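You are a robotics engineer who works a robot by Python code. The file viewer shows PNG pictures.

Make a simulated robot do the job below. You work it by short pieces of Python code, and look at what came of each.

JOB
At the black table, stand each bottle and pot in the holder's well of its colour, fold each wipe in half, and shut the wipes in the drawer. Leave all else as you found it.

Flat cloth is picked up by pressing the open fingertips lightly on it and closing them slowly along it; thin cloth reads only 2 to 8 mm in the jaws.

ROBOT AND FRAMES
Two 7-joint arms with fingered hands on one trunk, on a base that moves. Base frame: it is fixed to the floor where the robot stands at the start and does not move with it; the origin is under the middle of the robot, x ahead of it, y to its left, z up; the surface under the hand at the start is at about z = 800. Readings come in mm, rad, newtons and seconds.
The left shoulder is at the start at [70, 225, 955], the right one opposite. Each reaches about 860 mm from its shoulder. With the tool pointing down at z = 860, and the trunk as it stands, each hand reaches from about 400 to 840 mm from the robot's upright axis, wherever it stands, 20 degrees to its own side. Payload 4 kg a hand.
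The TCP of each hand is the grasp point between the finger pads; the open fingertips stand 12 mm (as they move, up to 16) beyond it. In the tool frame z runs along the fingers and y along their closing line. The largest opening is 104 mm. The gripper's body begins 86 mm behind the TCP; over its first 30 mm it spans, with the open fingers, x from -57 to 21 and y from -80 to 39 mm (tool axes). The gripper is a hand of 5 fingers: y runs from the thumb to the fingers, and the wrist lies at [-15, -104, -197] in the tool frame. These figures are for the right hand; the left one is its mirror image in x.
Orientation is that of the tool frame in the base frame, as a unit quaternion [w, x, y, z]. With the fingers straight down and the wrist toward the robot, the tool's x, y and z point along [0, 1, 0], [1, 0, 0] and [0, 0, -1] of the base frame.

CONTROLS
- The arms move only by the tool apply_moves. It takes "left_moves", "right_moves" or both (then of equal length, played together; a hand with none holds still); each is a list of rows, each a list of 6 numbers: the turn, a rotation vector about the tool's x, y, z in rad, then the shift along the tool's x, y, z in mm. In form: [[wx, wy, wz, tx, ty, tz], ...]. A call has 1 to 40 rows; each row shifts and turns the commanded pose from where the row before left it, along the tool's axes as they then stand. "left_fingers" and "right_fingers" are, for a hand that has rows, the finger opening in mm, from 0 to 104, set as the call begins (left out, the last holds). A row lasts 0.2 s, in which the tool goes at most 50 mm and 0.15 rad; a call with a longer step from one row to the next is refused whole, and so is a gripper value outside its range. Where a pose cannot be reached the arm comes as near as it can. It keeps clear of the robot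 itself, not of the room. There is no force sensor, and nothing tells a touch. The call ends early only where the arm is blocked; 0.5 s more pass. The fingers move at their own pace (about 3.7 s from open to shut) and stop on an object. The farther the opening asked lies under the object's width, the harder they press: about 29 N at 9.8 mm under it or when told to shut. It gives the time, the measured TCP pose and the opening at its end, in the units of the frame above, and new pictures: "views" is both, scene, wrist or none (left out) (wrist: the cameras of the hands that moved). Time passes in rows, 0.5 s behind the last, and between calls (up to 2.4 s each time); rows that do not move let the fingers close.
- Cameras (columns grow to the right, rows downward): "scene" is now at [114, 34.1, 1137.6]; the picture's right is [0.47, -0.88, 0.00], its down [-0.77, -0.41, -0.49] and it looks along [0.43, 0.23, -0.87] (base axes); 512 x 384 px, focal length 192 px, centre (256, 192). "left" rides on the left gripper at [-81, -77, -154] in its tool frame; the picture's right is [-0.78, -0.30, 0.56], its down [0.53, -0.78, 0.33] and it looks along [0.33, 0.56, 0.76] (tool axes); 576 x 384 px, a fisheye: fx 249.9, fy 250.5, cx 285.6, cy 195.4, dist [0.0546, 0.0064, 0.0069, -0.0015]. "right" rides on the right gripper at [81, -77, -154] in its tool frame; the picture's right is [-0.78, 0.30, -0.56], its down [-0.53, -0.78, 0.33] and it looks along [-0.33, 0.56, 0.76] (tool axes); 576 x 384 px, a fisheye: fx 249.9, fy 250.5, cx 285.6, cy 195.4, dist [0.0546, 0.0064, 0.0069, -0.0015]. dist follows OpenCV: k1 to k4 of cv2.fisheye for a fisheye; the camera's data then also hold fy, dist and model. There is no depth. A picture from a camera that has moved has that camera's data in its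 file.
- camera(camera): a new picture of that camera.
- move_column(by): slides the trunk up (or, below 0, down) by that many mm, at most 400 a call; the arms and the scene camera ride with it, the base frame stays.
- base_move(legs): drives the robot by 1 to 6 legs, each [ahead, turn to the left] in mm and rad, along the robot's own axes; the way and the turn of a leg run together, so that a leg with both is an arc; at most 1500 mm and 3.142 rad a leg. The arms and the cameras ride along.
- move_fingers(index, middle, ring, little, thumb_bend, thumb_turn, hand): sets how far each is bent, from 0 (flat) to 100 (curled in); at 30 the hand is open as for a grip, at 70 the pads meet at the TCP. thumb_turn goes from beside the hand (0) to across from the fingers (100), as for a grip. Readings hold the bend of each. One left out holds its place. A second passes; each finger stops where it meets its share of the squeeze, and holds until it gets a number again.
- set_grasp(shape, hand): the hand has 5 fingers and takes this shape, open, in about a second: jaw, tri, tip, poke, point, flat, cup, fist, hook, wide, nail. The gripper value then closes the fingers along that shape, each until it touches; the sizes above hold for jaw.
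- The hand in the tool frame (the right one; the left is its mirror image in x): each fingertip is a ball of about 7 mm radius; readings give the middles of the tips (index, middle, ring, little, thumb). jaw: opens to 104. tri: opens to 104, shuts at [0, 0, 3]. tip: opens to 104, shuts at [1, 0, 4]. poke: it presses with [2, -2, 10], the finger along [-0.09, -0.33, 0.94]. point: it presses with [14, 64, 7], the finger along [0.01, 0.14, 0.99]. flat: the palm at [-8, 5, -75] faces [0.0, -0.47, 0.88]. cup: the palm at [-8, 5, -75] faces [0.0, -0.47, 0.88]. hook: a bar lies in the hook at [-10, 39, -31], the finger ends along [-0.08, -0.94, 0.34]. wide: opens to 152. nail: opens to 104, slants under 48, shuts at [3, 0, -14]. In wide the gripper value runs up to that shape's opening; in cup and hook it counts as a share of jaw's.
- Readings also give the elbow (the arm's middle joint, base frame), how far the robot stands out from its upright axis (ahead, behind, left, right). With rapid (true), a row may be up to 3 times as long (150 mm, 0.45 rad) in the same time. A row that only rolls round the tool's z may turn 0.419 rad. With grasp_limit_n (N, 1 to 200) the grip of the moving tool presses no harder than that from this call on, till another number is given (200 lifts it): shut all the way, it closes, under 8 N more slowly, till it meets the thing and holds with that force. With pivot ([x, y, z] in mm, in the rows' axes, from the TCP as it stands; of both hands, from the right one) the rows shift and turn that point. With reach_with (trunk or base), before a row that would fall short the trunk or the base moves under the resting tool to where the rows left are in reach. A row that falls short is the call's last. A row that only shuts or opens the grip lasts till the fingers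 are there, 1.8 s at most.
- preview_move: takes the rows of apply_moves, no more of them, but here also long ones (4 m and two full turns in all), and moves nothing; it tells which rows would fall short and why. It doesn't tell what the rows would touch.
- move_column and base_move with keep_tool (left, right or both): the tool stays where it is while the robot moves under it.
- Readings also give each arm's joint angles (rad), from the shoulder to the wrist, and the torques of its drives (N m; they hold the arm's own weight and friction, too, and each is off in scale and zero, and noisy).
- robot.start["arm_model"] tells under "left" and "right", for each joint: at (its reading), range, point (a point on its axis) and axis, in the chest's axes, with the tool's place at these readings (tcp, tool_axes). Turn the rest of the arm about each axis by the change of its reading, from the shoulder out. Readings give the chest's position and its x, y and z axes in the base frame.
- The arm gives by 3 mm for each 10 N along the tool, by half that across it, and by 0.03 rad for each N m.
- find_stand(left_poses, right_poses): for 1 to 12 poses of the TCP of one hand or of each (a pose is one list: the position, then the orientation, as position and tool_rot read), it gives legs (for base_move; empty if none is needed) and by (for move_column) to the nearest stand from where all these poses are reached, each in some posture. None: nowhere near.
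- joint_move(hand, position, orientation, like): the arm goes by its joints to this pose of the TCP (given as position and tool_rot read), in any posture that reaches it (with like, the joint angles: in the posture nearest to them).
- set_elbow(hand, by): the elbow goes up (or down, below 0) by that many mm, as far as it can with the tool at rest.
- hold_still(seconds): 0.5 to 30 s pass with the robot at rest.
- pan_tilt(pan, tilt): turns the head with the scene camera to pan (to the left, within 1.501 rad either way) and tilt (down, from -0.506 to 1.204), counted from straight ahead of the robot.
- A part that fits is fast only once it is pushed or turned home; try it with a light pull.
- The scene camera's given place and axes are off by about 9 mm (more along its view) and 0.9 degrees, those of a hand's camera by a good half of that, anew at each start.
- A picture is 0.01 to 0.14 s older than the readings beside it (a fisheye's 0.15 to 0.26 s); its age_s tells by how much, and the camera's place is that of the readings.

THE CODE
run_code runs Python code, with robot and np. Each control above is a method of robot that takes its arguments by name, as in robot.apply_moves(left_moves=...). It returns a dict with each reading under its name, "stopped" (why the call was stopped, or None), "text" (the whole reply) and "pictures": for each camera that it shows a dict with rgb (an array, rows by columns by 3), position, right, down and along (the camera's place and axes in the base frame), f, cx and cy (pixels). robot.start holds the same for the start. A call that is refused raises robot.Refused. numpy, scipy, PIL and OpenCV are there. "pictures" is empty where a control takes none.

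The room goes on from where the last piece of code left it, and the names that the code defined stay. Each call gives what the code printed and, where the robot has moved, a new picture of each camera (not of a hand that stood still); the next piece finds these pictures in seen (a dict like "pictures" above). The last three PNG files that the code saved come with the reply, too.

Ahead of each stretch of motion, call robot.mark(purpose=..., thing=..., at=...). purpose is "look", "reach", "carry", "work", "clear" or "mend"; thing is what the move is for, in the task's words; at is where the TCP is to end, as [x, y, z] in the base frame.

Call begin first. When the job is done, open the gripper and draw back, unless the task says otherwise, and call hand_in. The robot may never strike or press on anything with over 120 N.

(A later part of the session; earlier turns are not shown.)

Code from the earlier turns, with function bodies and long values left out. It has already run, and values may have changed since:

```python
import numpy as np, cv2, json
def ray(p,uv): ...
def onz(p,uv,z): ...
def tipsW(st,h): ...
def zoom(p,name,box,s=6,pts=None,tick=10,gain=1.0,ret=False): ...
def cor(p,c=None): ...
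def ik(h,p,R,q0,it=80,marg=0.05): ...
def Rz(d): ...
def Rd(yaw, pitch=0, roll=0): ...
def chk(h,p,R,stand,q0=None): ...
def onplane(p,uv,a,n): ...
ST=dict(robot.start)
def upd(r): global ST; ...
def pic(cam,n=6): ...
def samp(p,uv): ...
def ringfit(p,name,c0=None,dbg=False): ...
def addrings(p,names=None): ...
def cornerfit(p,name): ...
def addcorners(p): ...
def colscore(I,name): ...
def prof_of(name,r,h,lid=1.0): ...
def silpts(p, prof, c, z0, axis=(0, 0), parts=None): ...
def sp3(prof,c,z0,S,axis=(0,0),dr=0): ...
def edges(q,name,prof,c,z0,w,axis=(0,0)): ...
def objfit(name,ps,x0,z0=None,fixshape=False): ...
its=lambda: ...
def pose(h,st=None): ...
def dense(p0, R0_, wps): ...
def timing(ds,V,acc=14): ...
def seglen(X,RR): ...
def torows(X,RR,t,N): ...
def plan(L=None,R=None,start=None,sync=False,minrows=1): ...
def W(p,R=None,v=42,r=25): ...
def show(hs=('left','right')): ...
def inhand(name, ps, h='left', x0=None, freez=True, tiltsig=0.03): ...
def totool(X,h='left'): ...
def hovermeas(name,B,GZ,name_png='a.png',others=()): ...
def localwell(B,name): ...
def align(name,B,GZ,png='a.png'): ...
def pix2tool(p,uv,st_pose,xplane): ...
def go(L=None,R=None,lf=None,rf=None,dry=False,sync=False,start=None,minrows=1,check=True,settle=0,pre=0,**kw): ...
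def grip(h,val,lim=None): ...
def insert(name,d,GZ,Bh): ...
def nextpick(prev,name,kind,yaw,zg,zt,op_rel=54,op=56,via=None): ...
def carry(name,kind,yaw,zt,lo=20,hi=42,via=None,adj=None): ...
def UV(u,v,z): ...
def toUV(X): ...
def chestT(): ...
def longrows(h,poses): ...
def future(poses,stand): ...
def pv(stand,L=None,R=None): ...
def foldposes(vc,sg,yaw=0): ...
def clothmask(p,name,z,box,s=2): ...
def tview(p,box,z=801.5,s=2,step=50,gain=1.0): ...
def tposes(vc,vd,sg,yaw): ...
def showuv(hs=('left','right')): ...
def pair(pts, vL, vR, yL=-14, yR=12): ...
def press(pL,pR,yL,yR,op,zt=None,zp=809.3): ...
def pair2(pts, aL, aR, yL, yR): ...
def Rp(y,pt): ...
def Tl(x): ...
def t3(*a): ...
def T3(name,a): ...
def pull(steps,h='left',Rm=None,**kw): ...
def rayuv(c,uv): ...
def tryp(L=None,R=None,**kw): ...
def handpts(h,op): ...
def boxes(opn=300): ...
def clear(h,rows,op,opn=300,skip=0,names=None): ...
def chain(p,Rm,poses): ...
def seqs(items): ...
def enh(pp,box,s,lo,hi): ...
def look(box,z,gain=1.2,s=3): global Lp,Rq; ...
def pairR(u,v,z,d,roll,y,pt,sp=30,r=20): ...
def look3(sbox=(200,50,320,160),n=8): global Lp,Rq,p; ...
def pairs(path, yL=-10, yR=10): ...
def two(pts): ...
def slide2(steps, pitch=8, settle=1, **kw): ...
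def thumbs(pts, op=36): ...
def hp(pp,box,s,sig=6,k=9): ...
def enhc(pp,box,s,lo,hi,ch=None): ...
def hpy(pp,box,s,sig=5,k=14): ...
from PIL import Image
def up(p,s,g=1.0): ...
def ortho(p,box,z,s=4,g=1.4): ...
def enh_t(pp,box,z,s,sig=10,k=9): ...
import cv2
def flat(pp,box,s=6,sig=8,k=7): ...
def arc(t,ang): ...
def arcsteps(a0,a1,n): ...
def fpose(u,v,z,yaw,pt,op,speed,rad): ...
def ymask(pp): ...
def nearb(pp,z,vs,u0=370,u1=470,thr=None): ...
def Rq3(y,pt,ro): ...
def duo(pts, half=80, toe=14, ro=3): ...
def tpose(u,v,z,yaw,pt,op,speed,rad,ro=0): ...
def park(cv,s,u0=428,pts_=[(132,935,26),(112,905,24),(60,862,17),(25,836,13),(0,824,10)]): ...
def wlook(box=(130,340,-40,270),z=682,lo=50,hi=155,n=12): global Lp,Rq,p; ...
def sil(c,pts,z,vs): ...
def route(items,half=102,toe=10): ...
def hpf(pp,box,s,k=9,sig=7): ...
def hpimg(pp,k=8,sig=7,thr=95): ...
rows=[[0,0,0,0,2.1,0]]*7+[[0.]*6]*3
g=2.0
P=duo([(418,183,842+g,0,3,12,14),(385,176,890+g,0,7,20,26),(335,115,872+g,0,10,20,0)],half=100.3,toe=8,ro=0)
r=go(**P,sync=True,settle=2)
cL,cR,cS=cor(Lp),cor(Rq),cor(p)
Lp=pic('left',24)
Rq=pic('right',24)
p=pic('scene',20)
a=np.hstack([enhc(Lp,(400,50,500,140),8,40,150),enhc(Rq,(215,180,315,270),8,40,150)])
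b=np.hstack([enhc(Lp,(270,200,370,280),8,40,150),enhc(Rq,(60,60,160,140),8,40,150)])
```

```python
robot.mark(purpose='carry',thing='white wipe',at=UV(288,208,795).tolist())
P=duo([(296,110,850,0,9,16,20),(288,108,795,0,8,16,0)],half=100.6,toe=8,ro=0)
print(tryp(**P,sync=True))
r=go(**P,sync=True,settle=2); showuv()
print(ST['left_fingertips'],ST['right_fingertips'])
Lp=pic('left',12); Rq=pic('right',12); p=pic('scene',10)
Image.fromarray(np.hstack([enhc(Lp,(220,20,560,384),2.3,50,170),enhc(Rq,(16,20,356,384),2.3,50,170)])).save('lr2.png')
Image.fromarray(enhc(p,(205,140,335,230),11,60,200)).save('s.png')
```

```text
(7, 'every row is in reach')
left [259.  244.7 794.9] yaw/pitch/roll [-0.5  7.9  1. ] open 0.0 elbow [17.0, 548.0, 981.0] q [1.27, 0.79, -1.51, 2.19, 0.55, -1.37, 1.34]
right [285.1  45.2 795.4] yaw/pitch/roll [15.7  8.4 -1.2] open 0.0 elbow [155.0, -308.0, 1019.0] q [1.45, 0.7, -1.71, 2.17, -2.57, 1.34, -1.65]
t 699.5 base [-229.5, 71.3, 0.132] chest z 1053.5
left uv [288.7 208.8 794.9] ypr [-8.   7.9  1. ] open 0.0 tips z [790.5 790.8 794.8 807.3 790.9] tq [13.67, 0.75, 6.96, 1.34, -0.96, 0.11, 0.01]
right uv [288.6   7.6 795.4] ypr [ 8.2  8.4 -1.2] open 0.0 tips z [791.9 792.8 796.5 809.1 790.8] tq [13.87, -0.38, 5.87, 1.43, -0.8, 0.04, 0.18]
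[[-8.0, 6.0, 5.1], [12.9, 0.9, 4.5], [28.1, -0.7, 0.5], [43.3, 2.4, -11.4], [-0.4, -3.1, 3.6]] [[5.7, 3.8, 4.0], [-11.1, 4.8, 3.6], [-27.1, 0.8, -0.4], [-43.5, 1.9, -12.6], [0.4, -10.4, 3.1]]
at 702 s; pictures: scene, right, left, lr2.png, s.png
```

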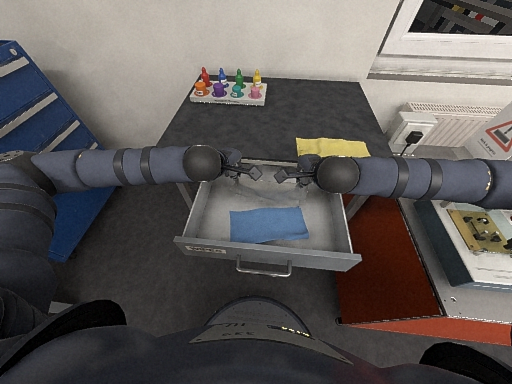

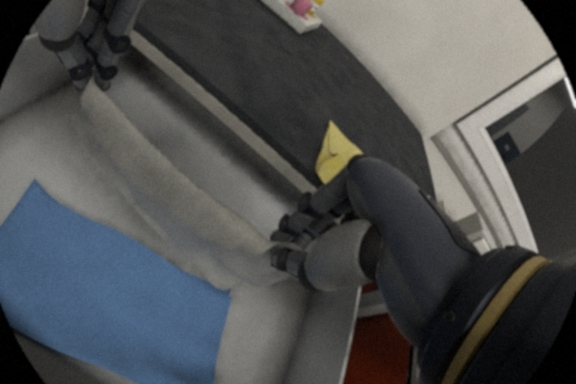

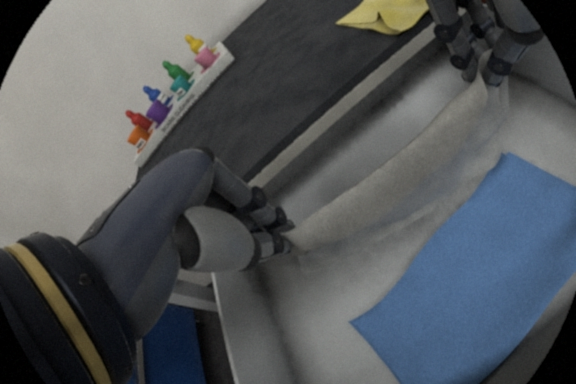

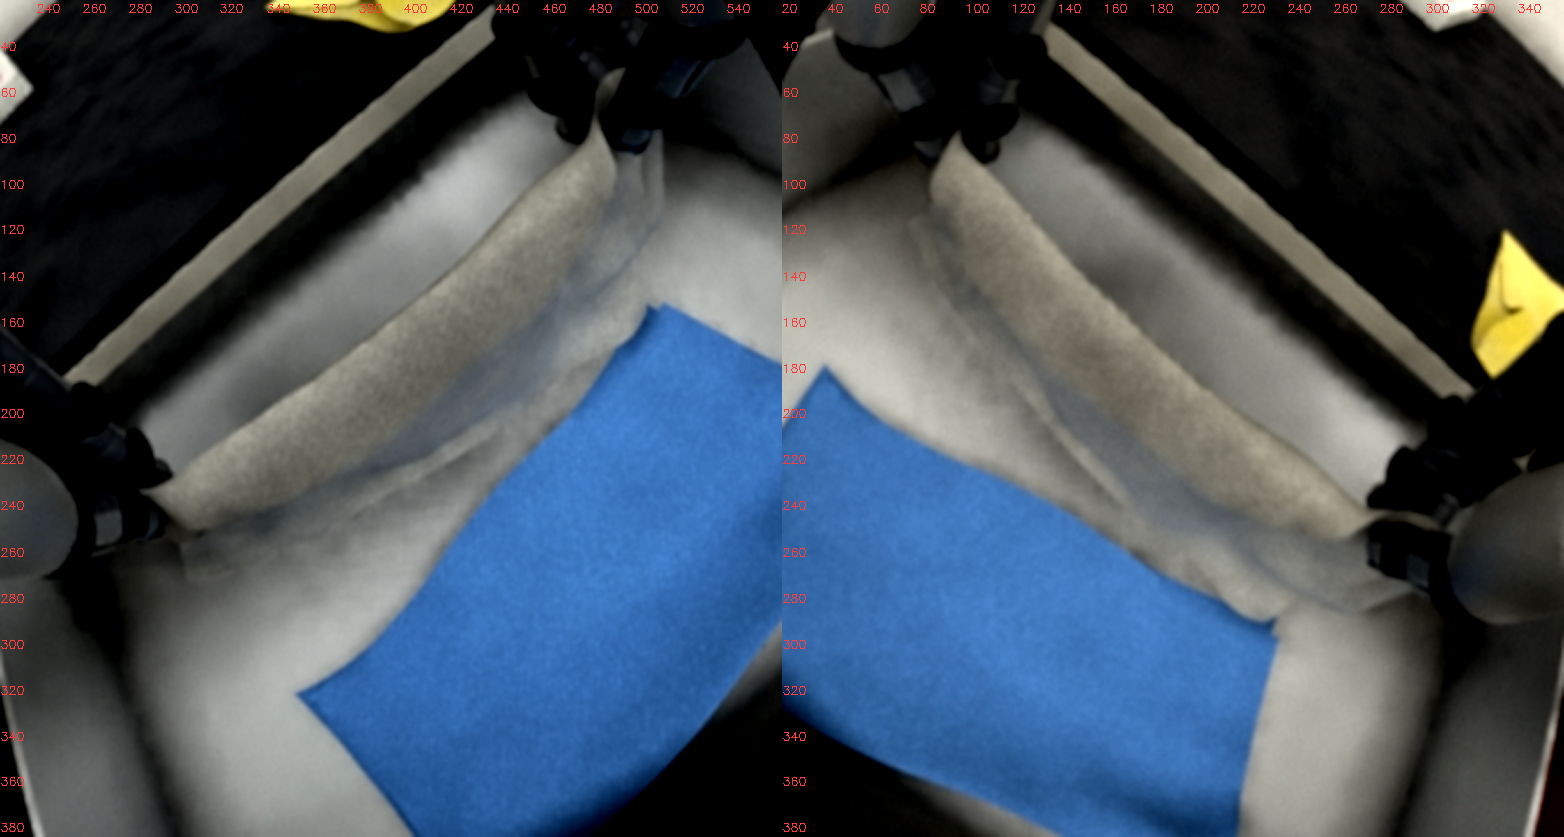

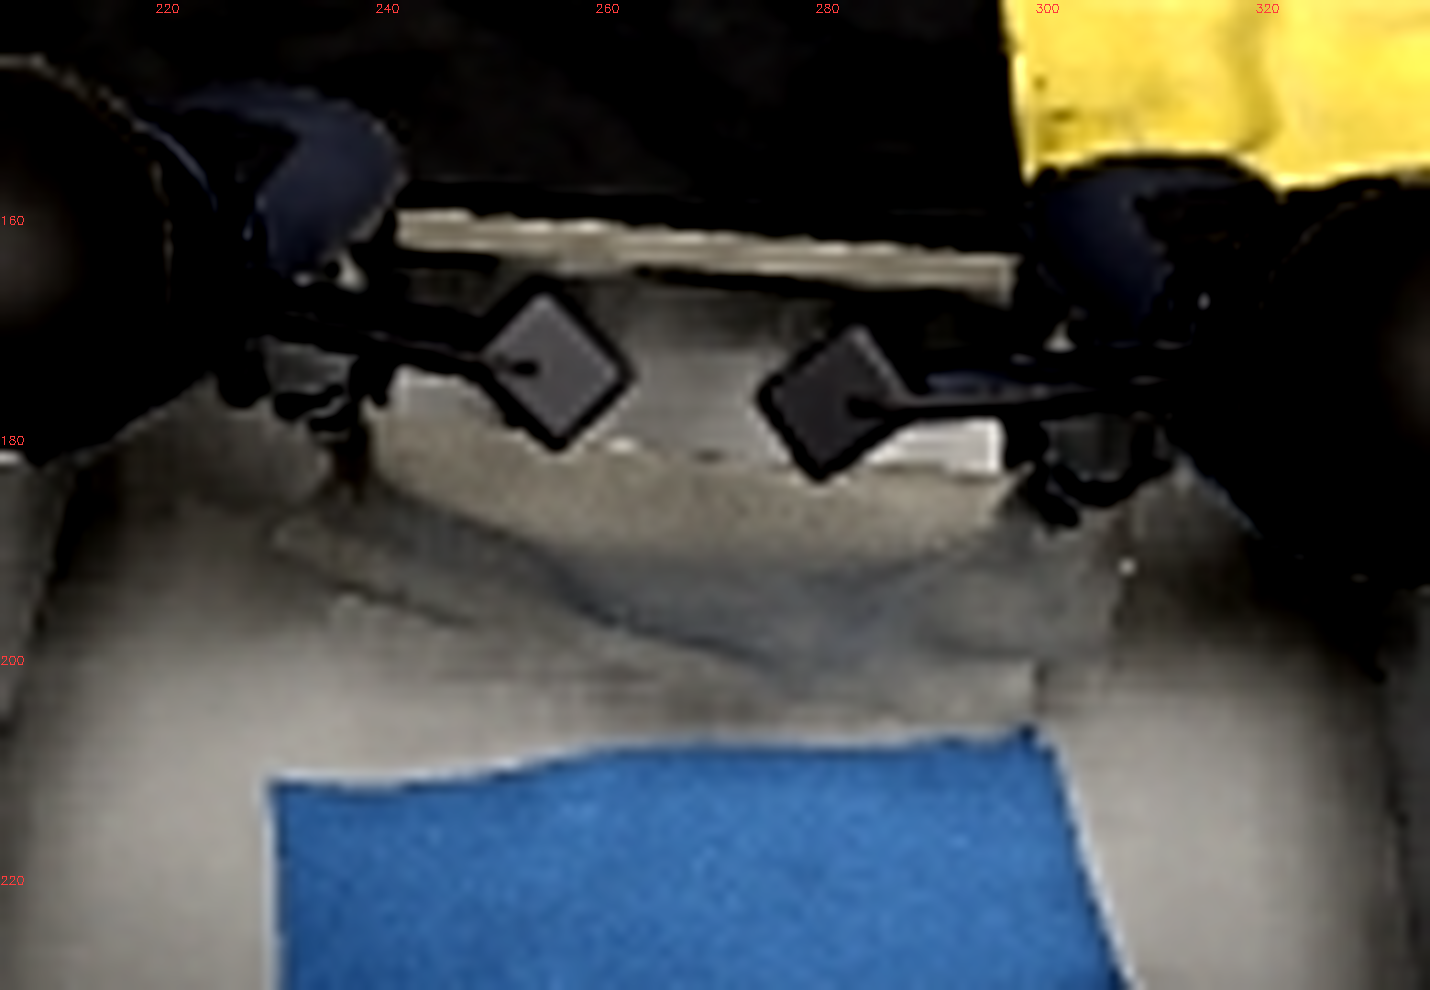

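```python
Lp=pic('left',30); Rq=pic('right',30); p=pic('scene',30)
def hp2(pp,k=9,sig=6,thr=60):
    a=np.array(pp['rgb'],np.float32); g=a.mean(2); m=((g>thr)&(a[...,2]-a[...,0]<25)).astype(np.float32); m=cv2.erode(m,np.ones((3,3)))
    b=cv2.GaussianBlur(g*m,(0,0),sig)/(cv2.GaussianBlur(m,(0,0),sig)+1e-3)
    d=np.clip(128+k*(cv2.GaussianBlur(g,(0,0),0.6)-b),0,255)*m+(1-m)*g*0.5
    q=dict(pp); q['rgb']=np.dstack([d]*3); return q
Image.fromarray(np.hstack([enhc(hp2(Lp),(270,50,530,310),3,0,255),enhc(hp2(Rq),(50,60,310,320),3,0,255)])).save('lr2.png')
Image.fromarray(enhc(hp2(p,k=6,sig=4),(220,172,320,215),15,0,255)).save('s.png')
```

```text
at 712 s; pictures: lr2.png, s.png
```

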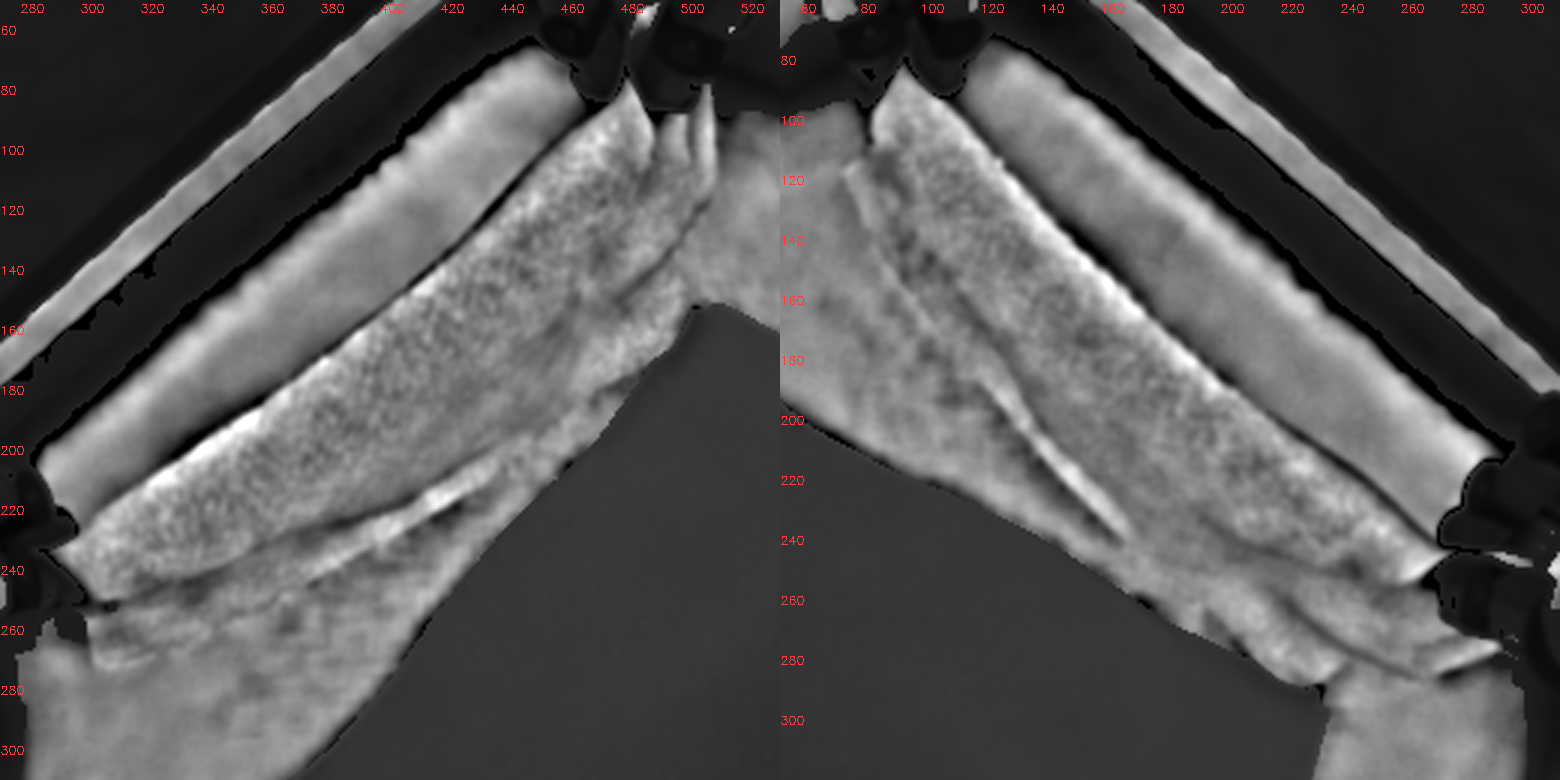

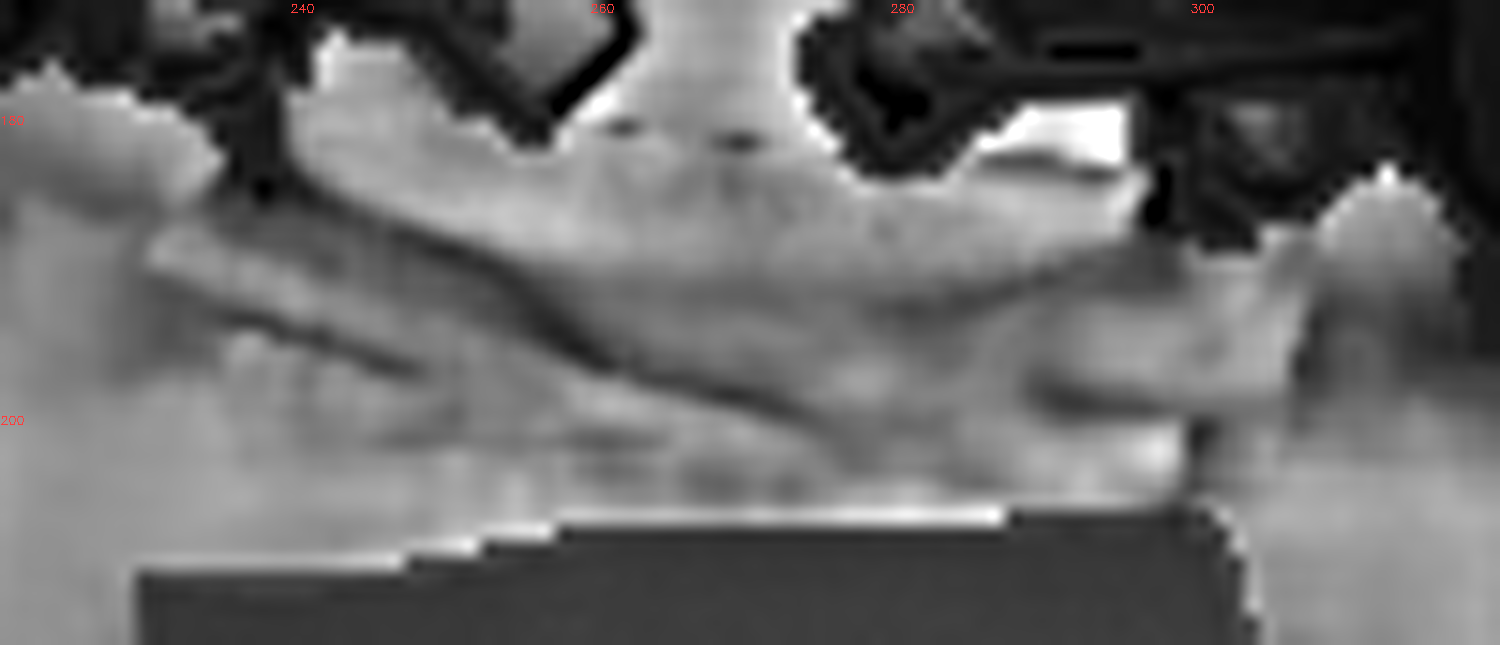

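```python
cL,cR,cS=cor(Lp),cor(Rq),cor(p)
T3('A',[(cL,(508,112)),(cR,(264,285)),(cS,(306,199))])
T3('B',[(cL,(500,151)),(cR,(230,288)),(cS,(298.5,206))])
T3('C',[(cL,(301,272)),(cR,(72,117)),(cS,(229.5,189))])
T3('E',[(cL,(440,204)),(cR,(165,238))])
Image.fromarray(np.hstack([enhc(Lp,(420,70,530,220),6,75,135),enhc(Rq,(170,220,310,310),6,75,135)[:,:840]]) if False else enhc(Lp,(400,70,540,230),6,75,140)).save('a.png')
Image.fromarray(enhc(Rq,(130,200,310,310),7,75,140)).save('b.png')
Image.fromarray(np.hstack([enhc(Lp,(280,220,400,330),6,70,140),enhc(Rq,(40,90,160,200),6,75,150)])).save('c.png')
```

```text
A [287.3 -28.1 712.4] [[-1.1, 1.2], [-0.7, 2.6], [0.2, -0.8]]
B [280.3  -9.3 672.5] [[-0.8, 0.5], [0.1, 1.2], [0.0, -0.3]]
C [294.7 235.7 719.3] [[0.9, -0.0], [-0.2, -0.1], [-0.1, -0.2]]
E [277.9  83.6 685.4] [[-0.7, -0.8], [-0.6, 0.8]]
at 712 s; pictures: a.png, b.png, c.png
```

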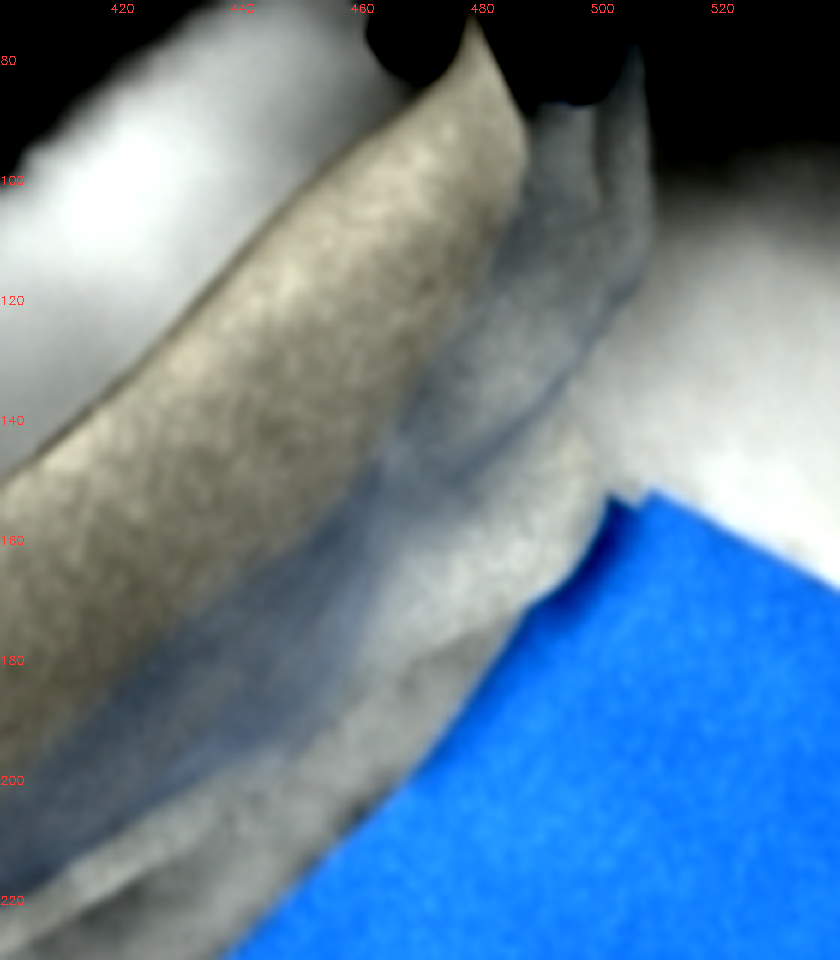

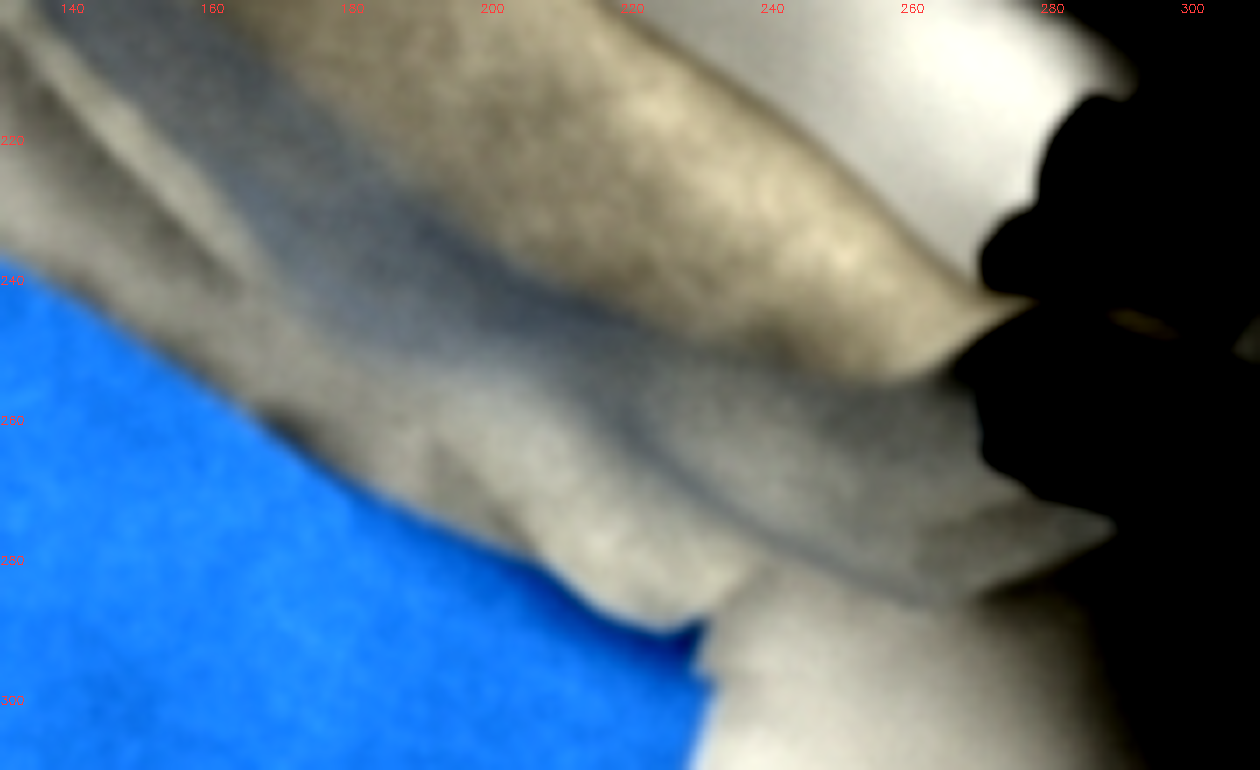

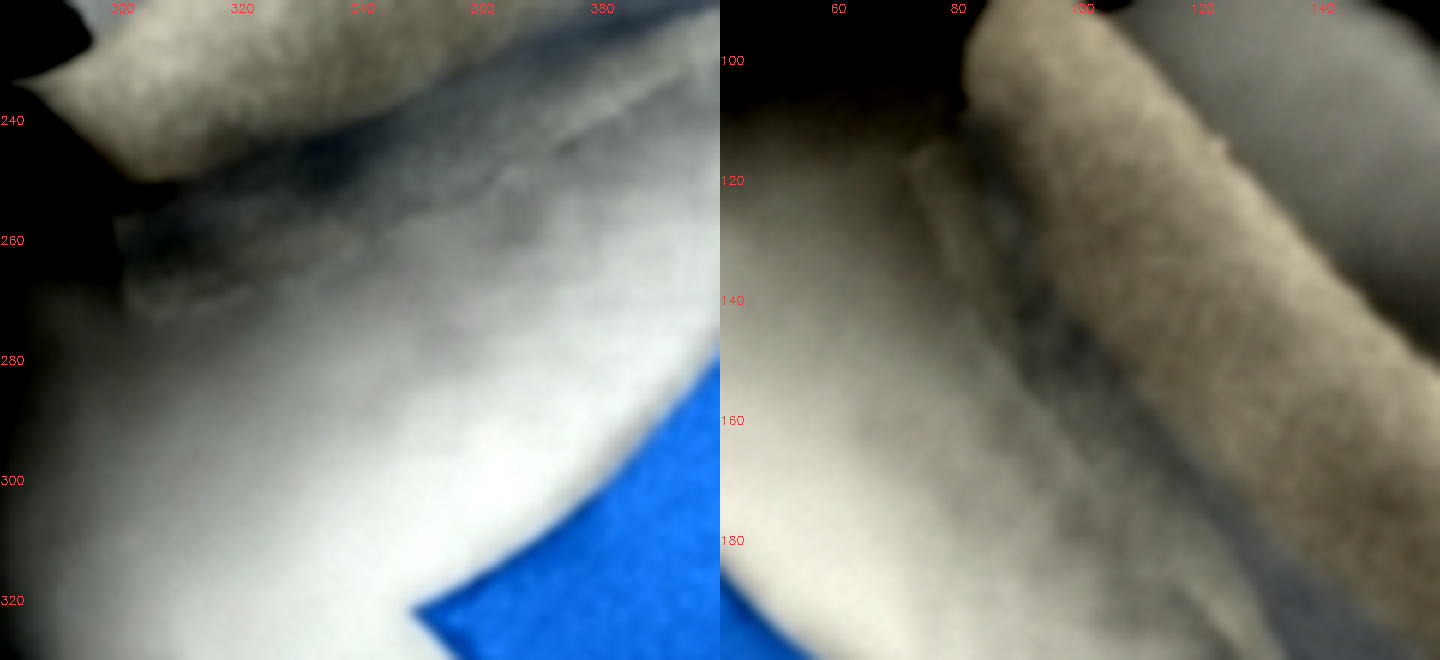

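```python
robot.mark(purpose='mend',thing='white wipe',at=UV(560,283,945).tolist())
P=duo([(292,122,865,0,8,22,25),(335,176,950,0,10,26,40),(560,183,948,0,12,28,0)],half=100.6,toe=8,ro=0)
print(tryp(**P,sync=True))
r=go(**P,sync=True,settle=3); showuv()
print(ST['left_fingertips'],ST['right_fingertips'])
Lp=pic('left',8); Rq=pic('right',8); p=pic('scene',8)
Image.fromarray(np.hstack([enhc(Lp,(220,20,560,384),2.3,30,170),enhc(Rq,(16,20,356,384),2.3,30,170)])).save('lr2.png')
zoom(p,'s3.png',(190,50,330,160),s=9,gain=1.1)
```

```text
(17, 'every row is in reach')
left [517.7 353.5 949. ] yaw/pitch/roll [-0.7 12.2  2.1] open 0.0 elbow [90.9, 475.0, 1056.0] q [1.55, 0.49, -1.31, 1.08, 1.02, -1.02, 0.5]
right [544.7 154.4 946.5] yaw/pitch/roll [15.6 11.5 -1.7] open 0.0 elbow [197.0, -115.0, 1085.0] q [1.65, 0.09, -1.5, 0.83, -2.1, 1.01, -2.42]
t 716.7 base [-229.5, 71.3, 0.132] chest z 1056.3
left uv [559.4 282.9 949. ] ypr [-8.2 12.2  2.1] open 0.0 tips z [945.  945.3 949.4 962.2 944.8] tq [20.42, 0.62, 6.71, 0.81, -0.6, 0.83, 0.02]
right uv [560.2  82.  946.5] ypr [ 8.1 11.5 -1.7] open 0.0 tips z [943.2 944.2 947.8 960.5 941.4] tq [21.35, 0.71, 4.32, 0.63, -0.59, -0.6, 0.18]
[[-8.0, 6.0, 5.1], [12.9, 0.9, 4.5], [28.1, -0.7, 0.5], [43.3, 2.4, -11.4], [-0.4, -3.1, 3.6]] [[5.7, 3.8, 4.0], [-11.1, 4.8, 3.6], [-27.1, 0.8, -0.4], [-43.5, 1.9, -12.6], [0.4, -10.4, 3.1]]
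at 717 s; pictures: scene, right, left, lr2.png, s3.png
```

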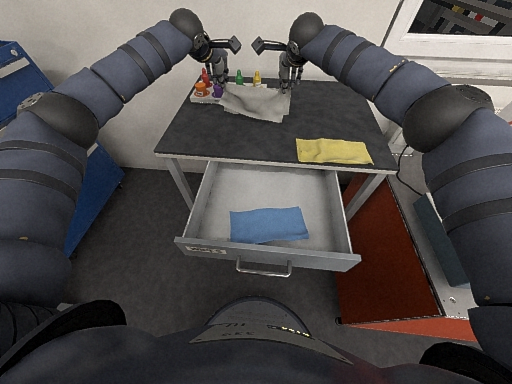

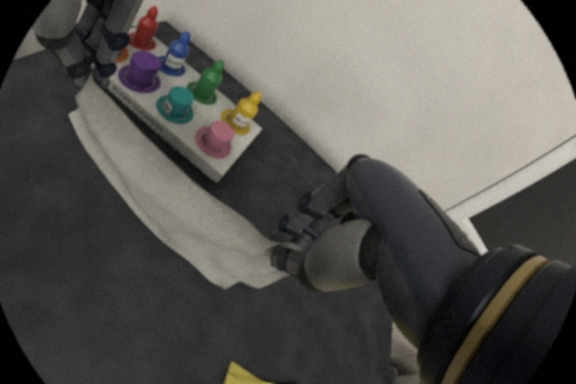

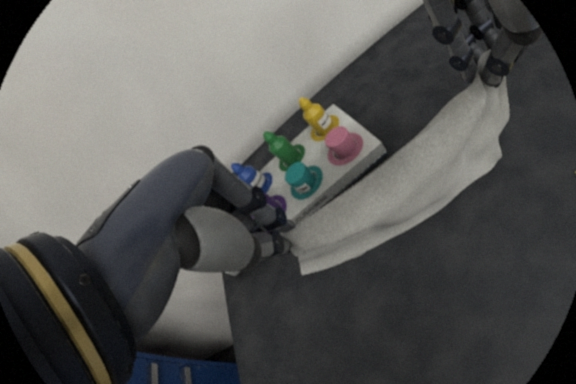

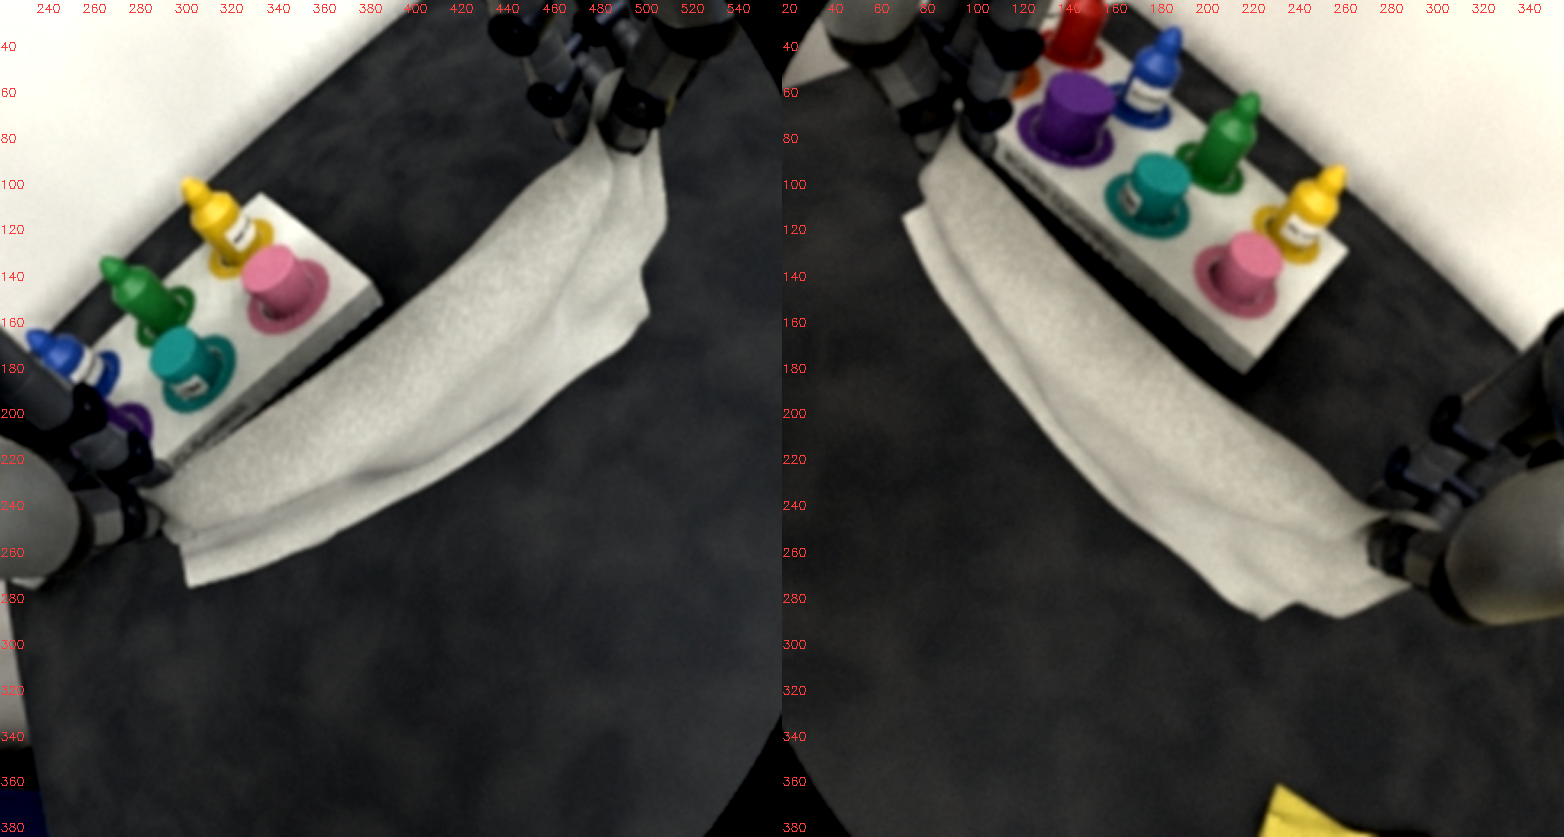

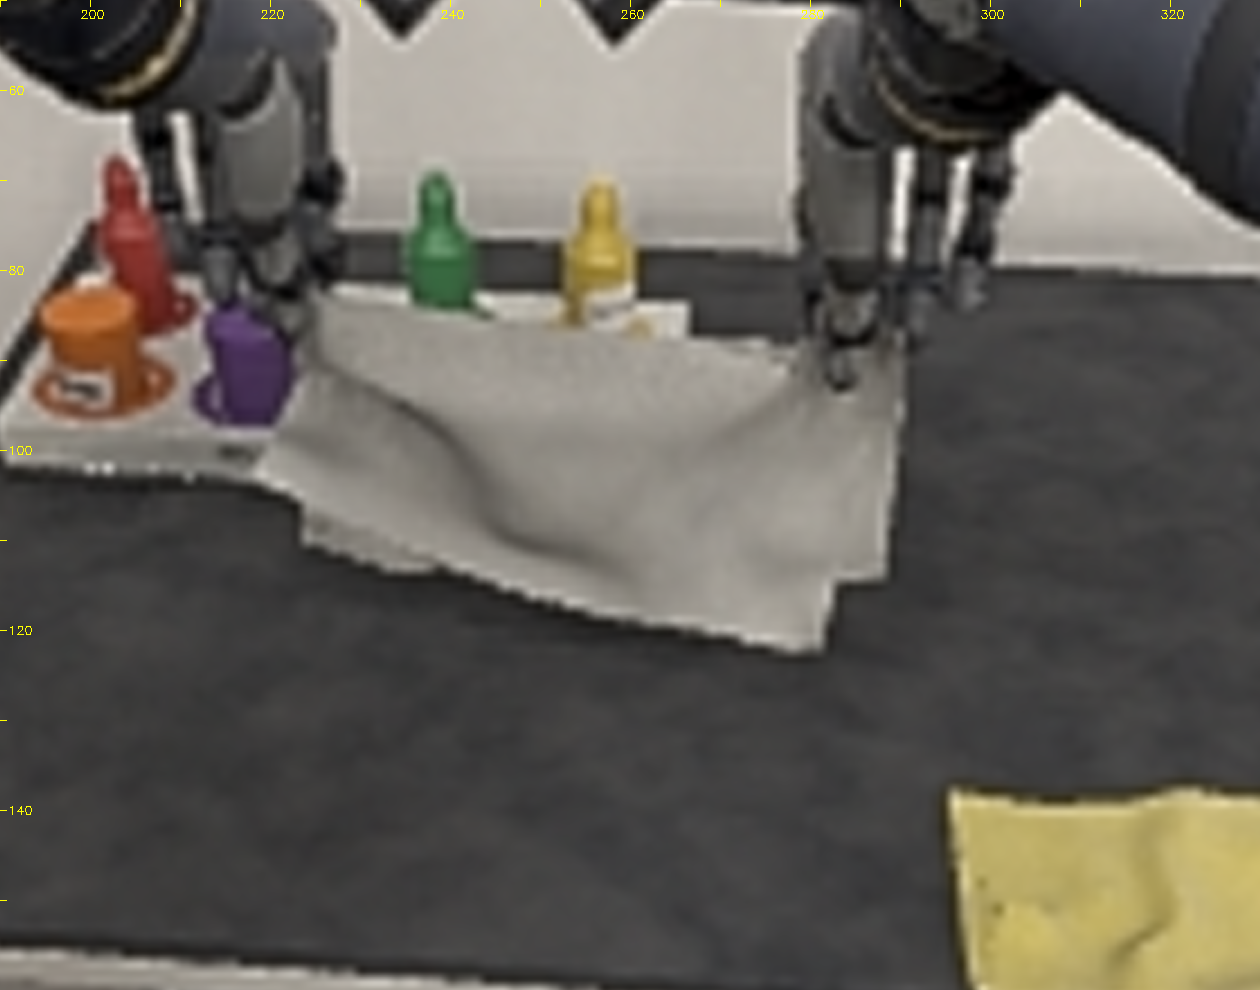

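```python
cL,cR,cS=cor(Lp),cor(Rq),cor(p)
nl=T3('near left',[(cL,(301.5,275.5)),(cR,(68.5,114.5)),(cS,(218,102.5))])
nr=T3('near right',[(cL,(501.5,156.5)),(cR,(224,289.5)),(cS,(281.3,122.7))])
fr=T3('far right',[(cL,(509,117)),(cR,(259,288.5)),(cS,(288.5,114))])
for u in (560,575,590):
    d=ray(cS,np.array([223.3,110.5])); o=cS['position']; t=(u-toUV(o)[0])/(toUV(o+d)[0]-toUV(o)[0]); print('far left at u',u,toUV(o+t*d).round(1))
tl=toUV(tipsW(ST,'left')[4]); tr=toUV(tipsW(ST,'right')[4])
print(tl,tr,np.linalg.norm(nl-tl),np.linalg.norm(nr-tr),np.linalg.norm(fr-tr),np.linalg.norm(nl-nr))
Image.fromarray(enhc(pic('scene',24),(210,80,300,130),16,110,190)).save('s.png')
```

```text
near left [567.  310.7 876.7] [[0.2, -0.7], [-0.7, -0.4], [0.0, 0.1]]
near right [554.7  70.9 821.1] [[-1.0, 2.3], [-0.3, 0.4], [0.7, -0.5]]
far right [563.   47.4 855.2] [[-1.1, 3.5], [-1.0, 0.7], [1.0, -1.0]]
far left at u 560 [560.  293.2 851.1]
far left at u 575 [575.  297.5 842. ]
far left at u 590 [590.  301.7 832.9]
[557.1 283.  944.8] [550.7  80.9 941.4] 74.15826584851972 120.73654242712455 93.28864756900195 246.51664332472302
at 717 s; pictures: s.png
```

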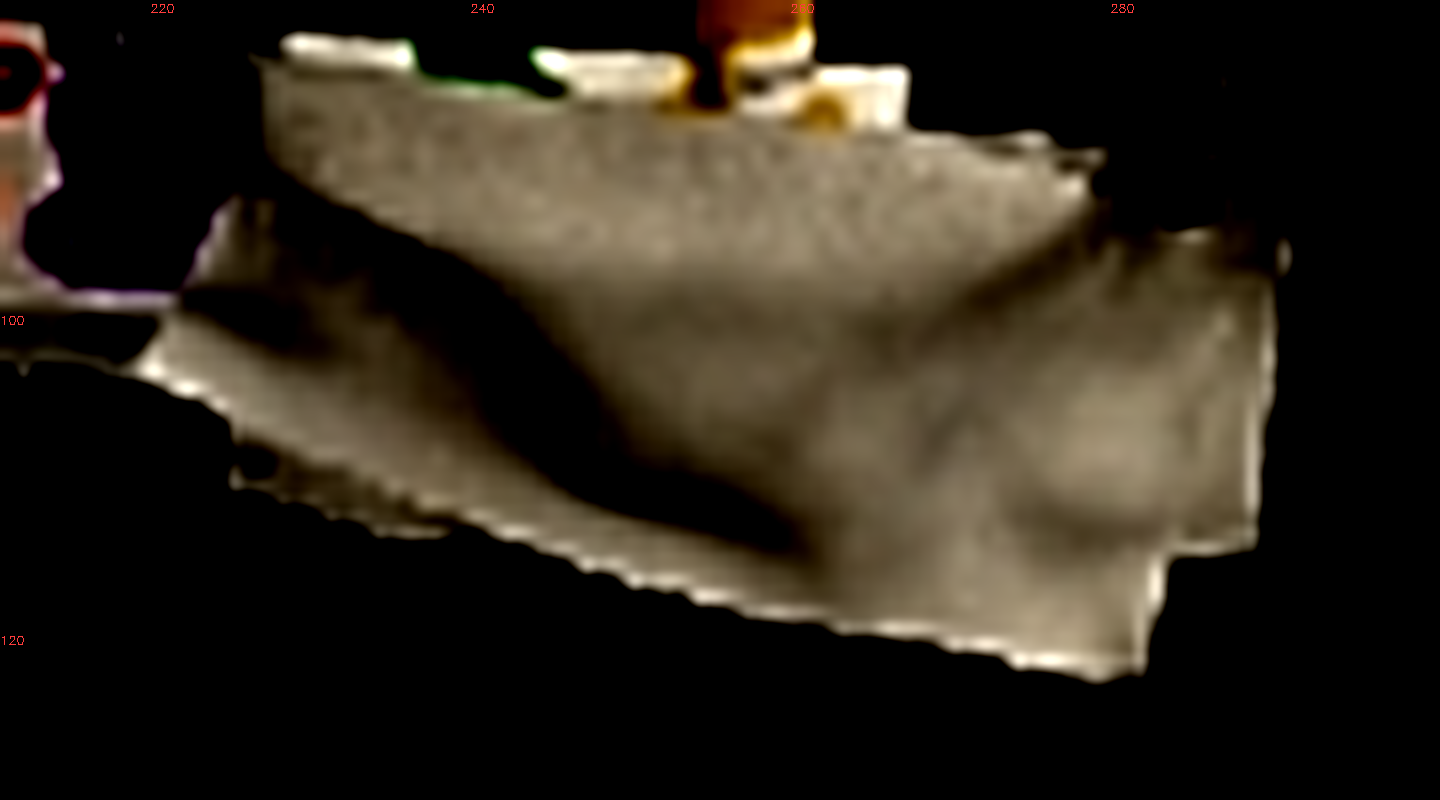

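```python
robot.mark(purpose='mend',thing='white wipe',at=UV(440,283,823).tolist())
P=duo([(553,183,922,0,12,14,10),(512,183,884,0,12,16,20),(468,183,845,0,11,15,14),(440,183,823,0,9,11,0)],half=100.6,toe=8,ro=0)
print(tryp(**P,sync=True))
r=go(**P,sync=True,settle=1); showuv()
robot.mark(purpose='clear',thing='white wipe',at=UV(440,270,885).tolist())
P=duo([(439,183,828,0,9,8,5),(436,178,880,0,5,24,0)],half=100.6,toe=8,ro=0)
r=go(**P,sync=True,lf=36,rf=36,pre=3); showuv()
look((360,610,-60,350),802,gain=1.1,s=2.6)
```

```text
(14, 'every row is in reach')
left [398.9 337.8 823.4] yaw/pitch/roll [-0.7  8.7  1.1] open 0.0 elbow [24.0, 546.0, 996.0] q [1.32, 0.78, -1.38, 1.66, 0.8, -1.05, 0.88]
right [426.2 139.6 822.6] yaw/pitch/roll [15.6  9.  -0.9] open 0.0 elbow [194.0, -199.0, 1031.0] q [1.5, 0.35, -1.64, 1.5, -2.38, 1.13, -1.92]
t 720.2 base [-229.5, 71.3, 0.132] chest z 1053.9
left uv [439.6 282.8 823.4] ypr [-8.2  8.7  1.1] open 0.0 tips z [819.1 819.3 823.3 835.9 819.4] tq [16.89, 2.05, 8.36, 0.57, -0.6, 0.66, -0.05]
right uv [440.8  82.8 822.6] ypr [ 8.1  9.  -0.9] open 0.0 tips z [819.2 820.  823.5 836.  817.9] tq [19.3, -0.33, 6.56, 0.54, -0.62, -0.31, 0.1]
left [396.1 333.9 880.5] yaw/pitch/roll [-0.6  4.9  0.5] open 35.3 elbow [35.0, 541.0, 1027.0] q [1.45, 0.75, -1.35, 1.64, 0.98, -1.18, 0.8]
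right [421.9 134.2 880.2] yaw/pitch/roll [15.7  5.2 -0.8] open 36.7 elbow [195.0, -200.0, 1060.0] q [1.59, 0.35, -1.56, 1.48, -2.21, 1.22, -2.04]
t 723.0 base [-229.5, 71.3, 0.132] chest z 1054.2
left uv [436.3 279.3 880.5] ypr [-8.1  4.9  0.5] open 35.3 tips z [878.7 878.8 882.  895.3 876. ] tq [17.3, -0.34, 8.34, 0.16, -0.59, 0.58, -0.05]
right uv [435.8  78.  880.2] ypr [ 8.2  5.2 -0.8] open 36.7 tips z [878.8 878.7 881.7 895.4 875.1] tq [18.5, -0.33, 6.16, 0.41, -0.72, -0.44, 0.21]
at 723 s; pictures: scene, right, left, t.png, lr.png
```

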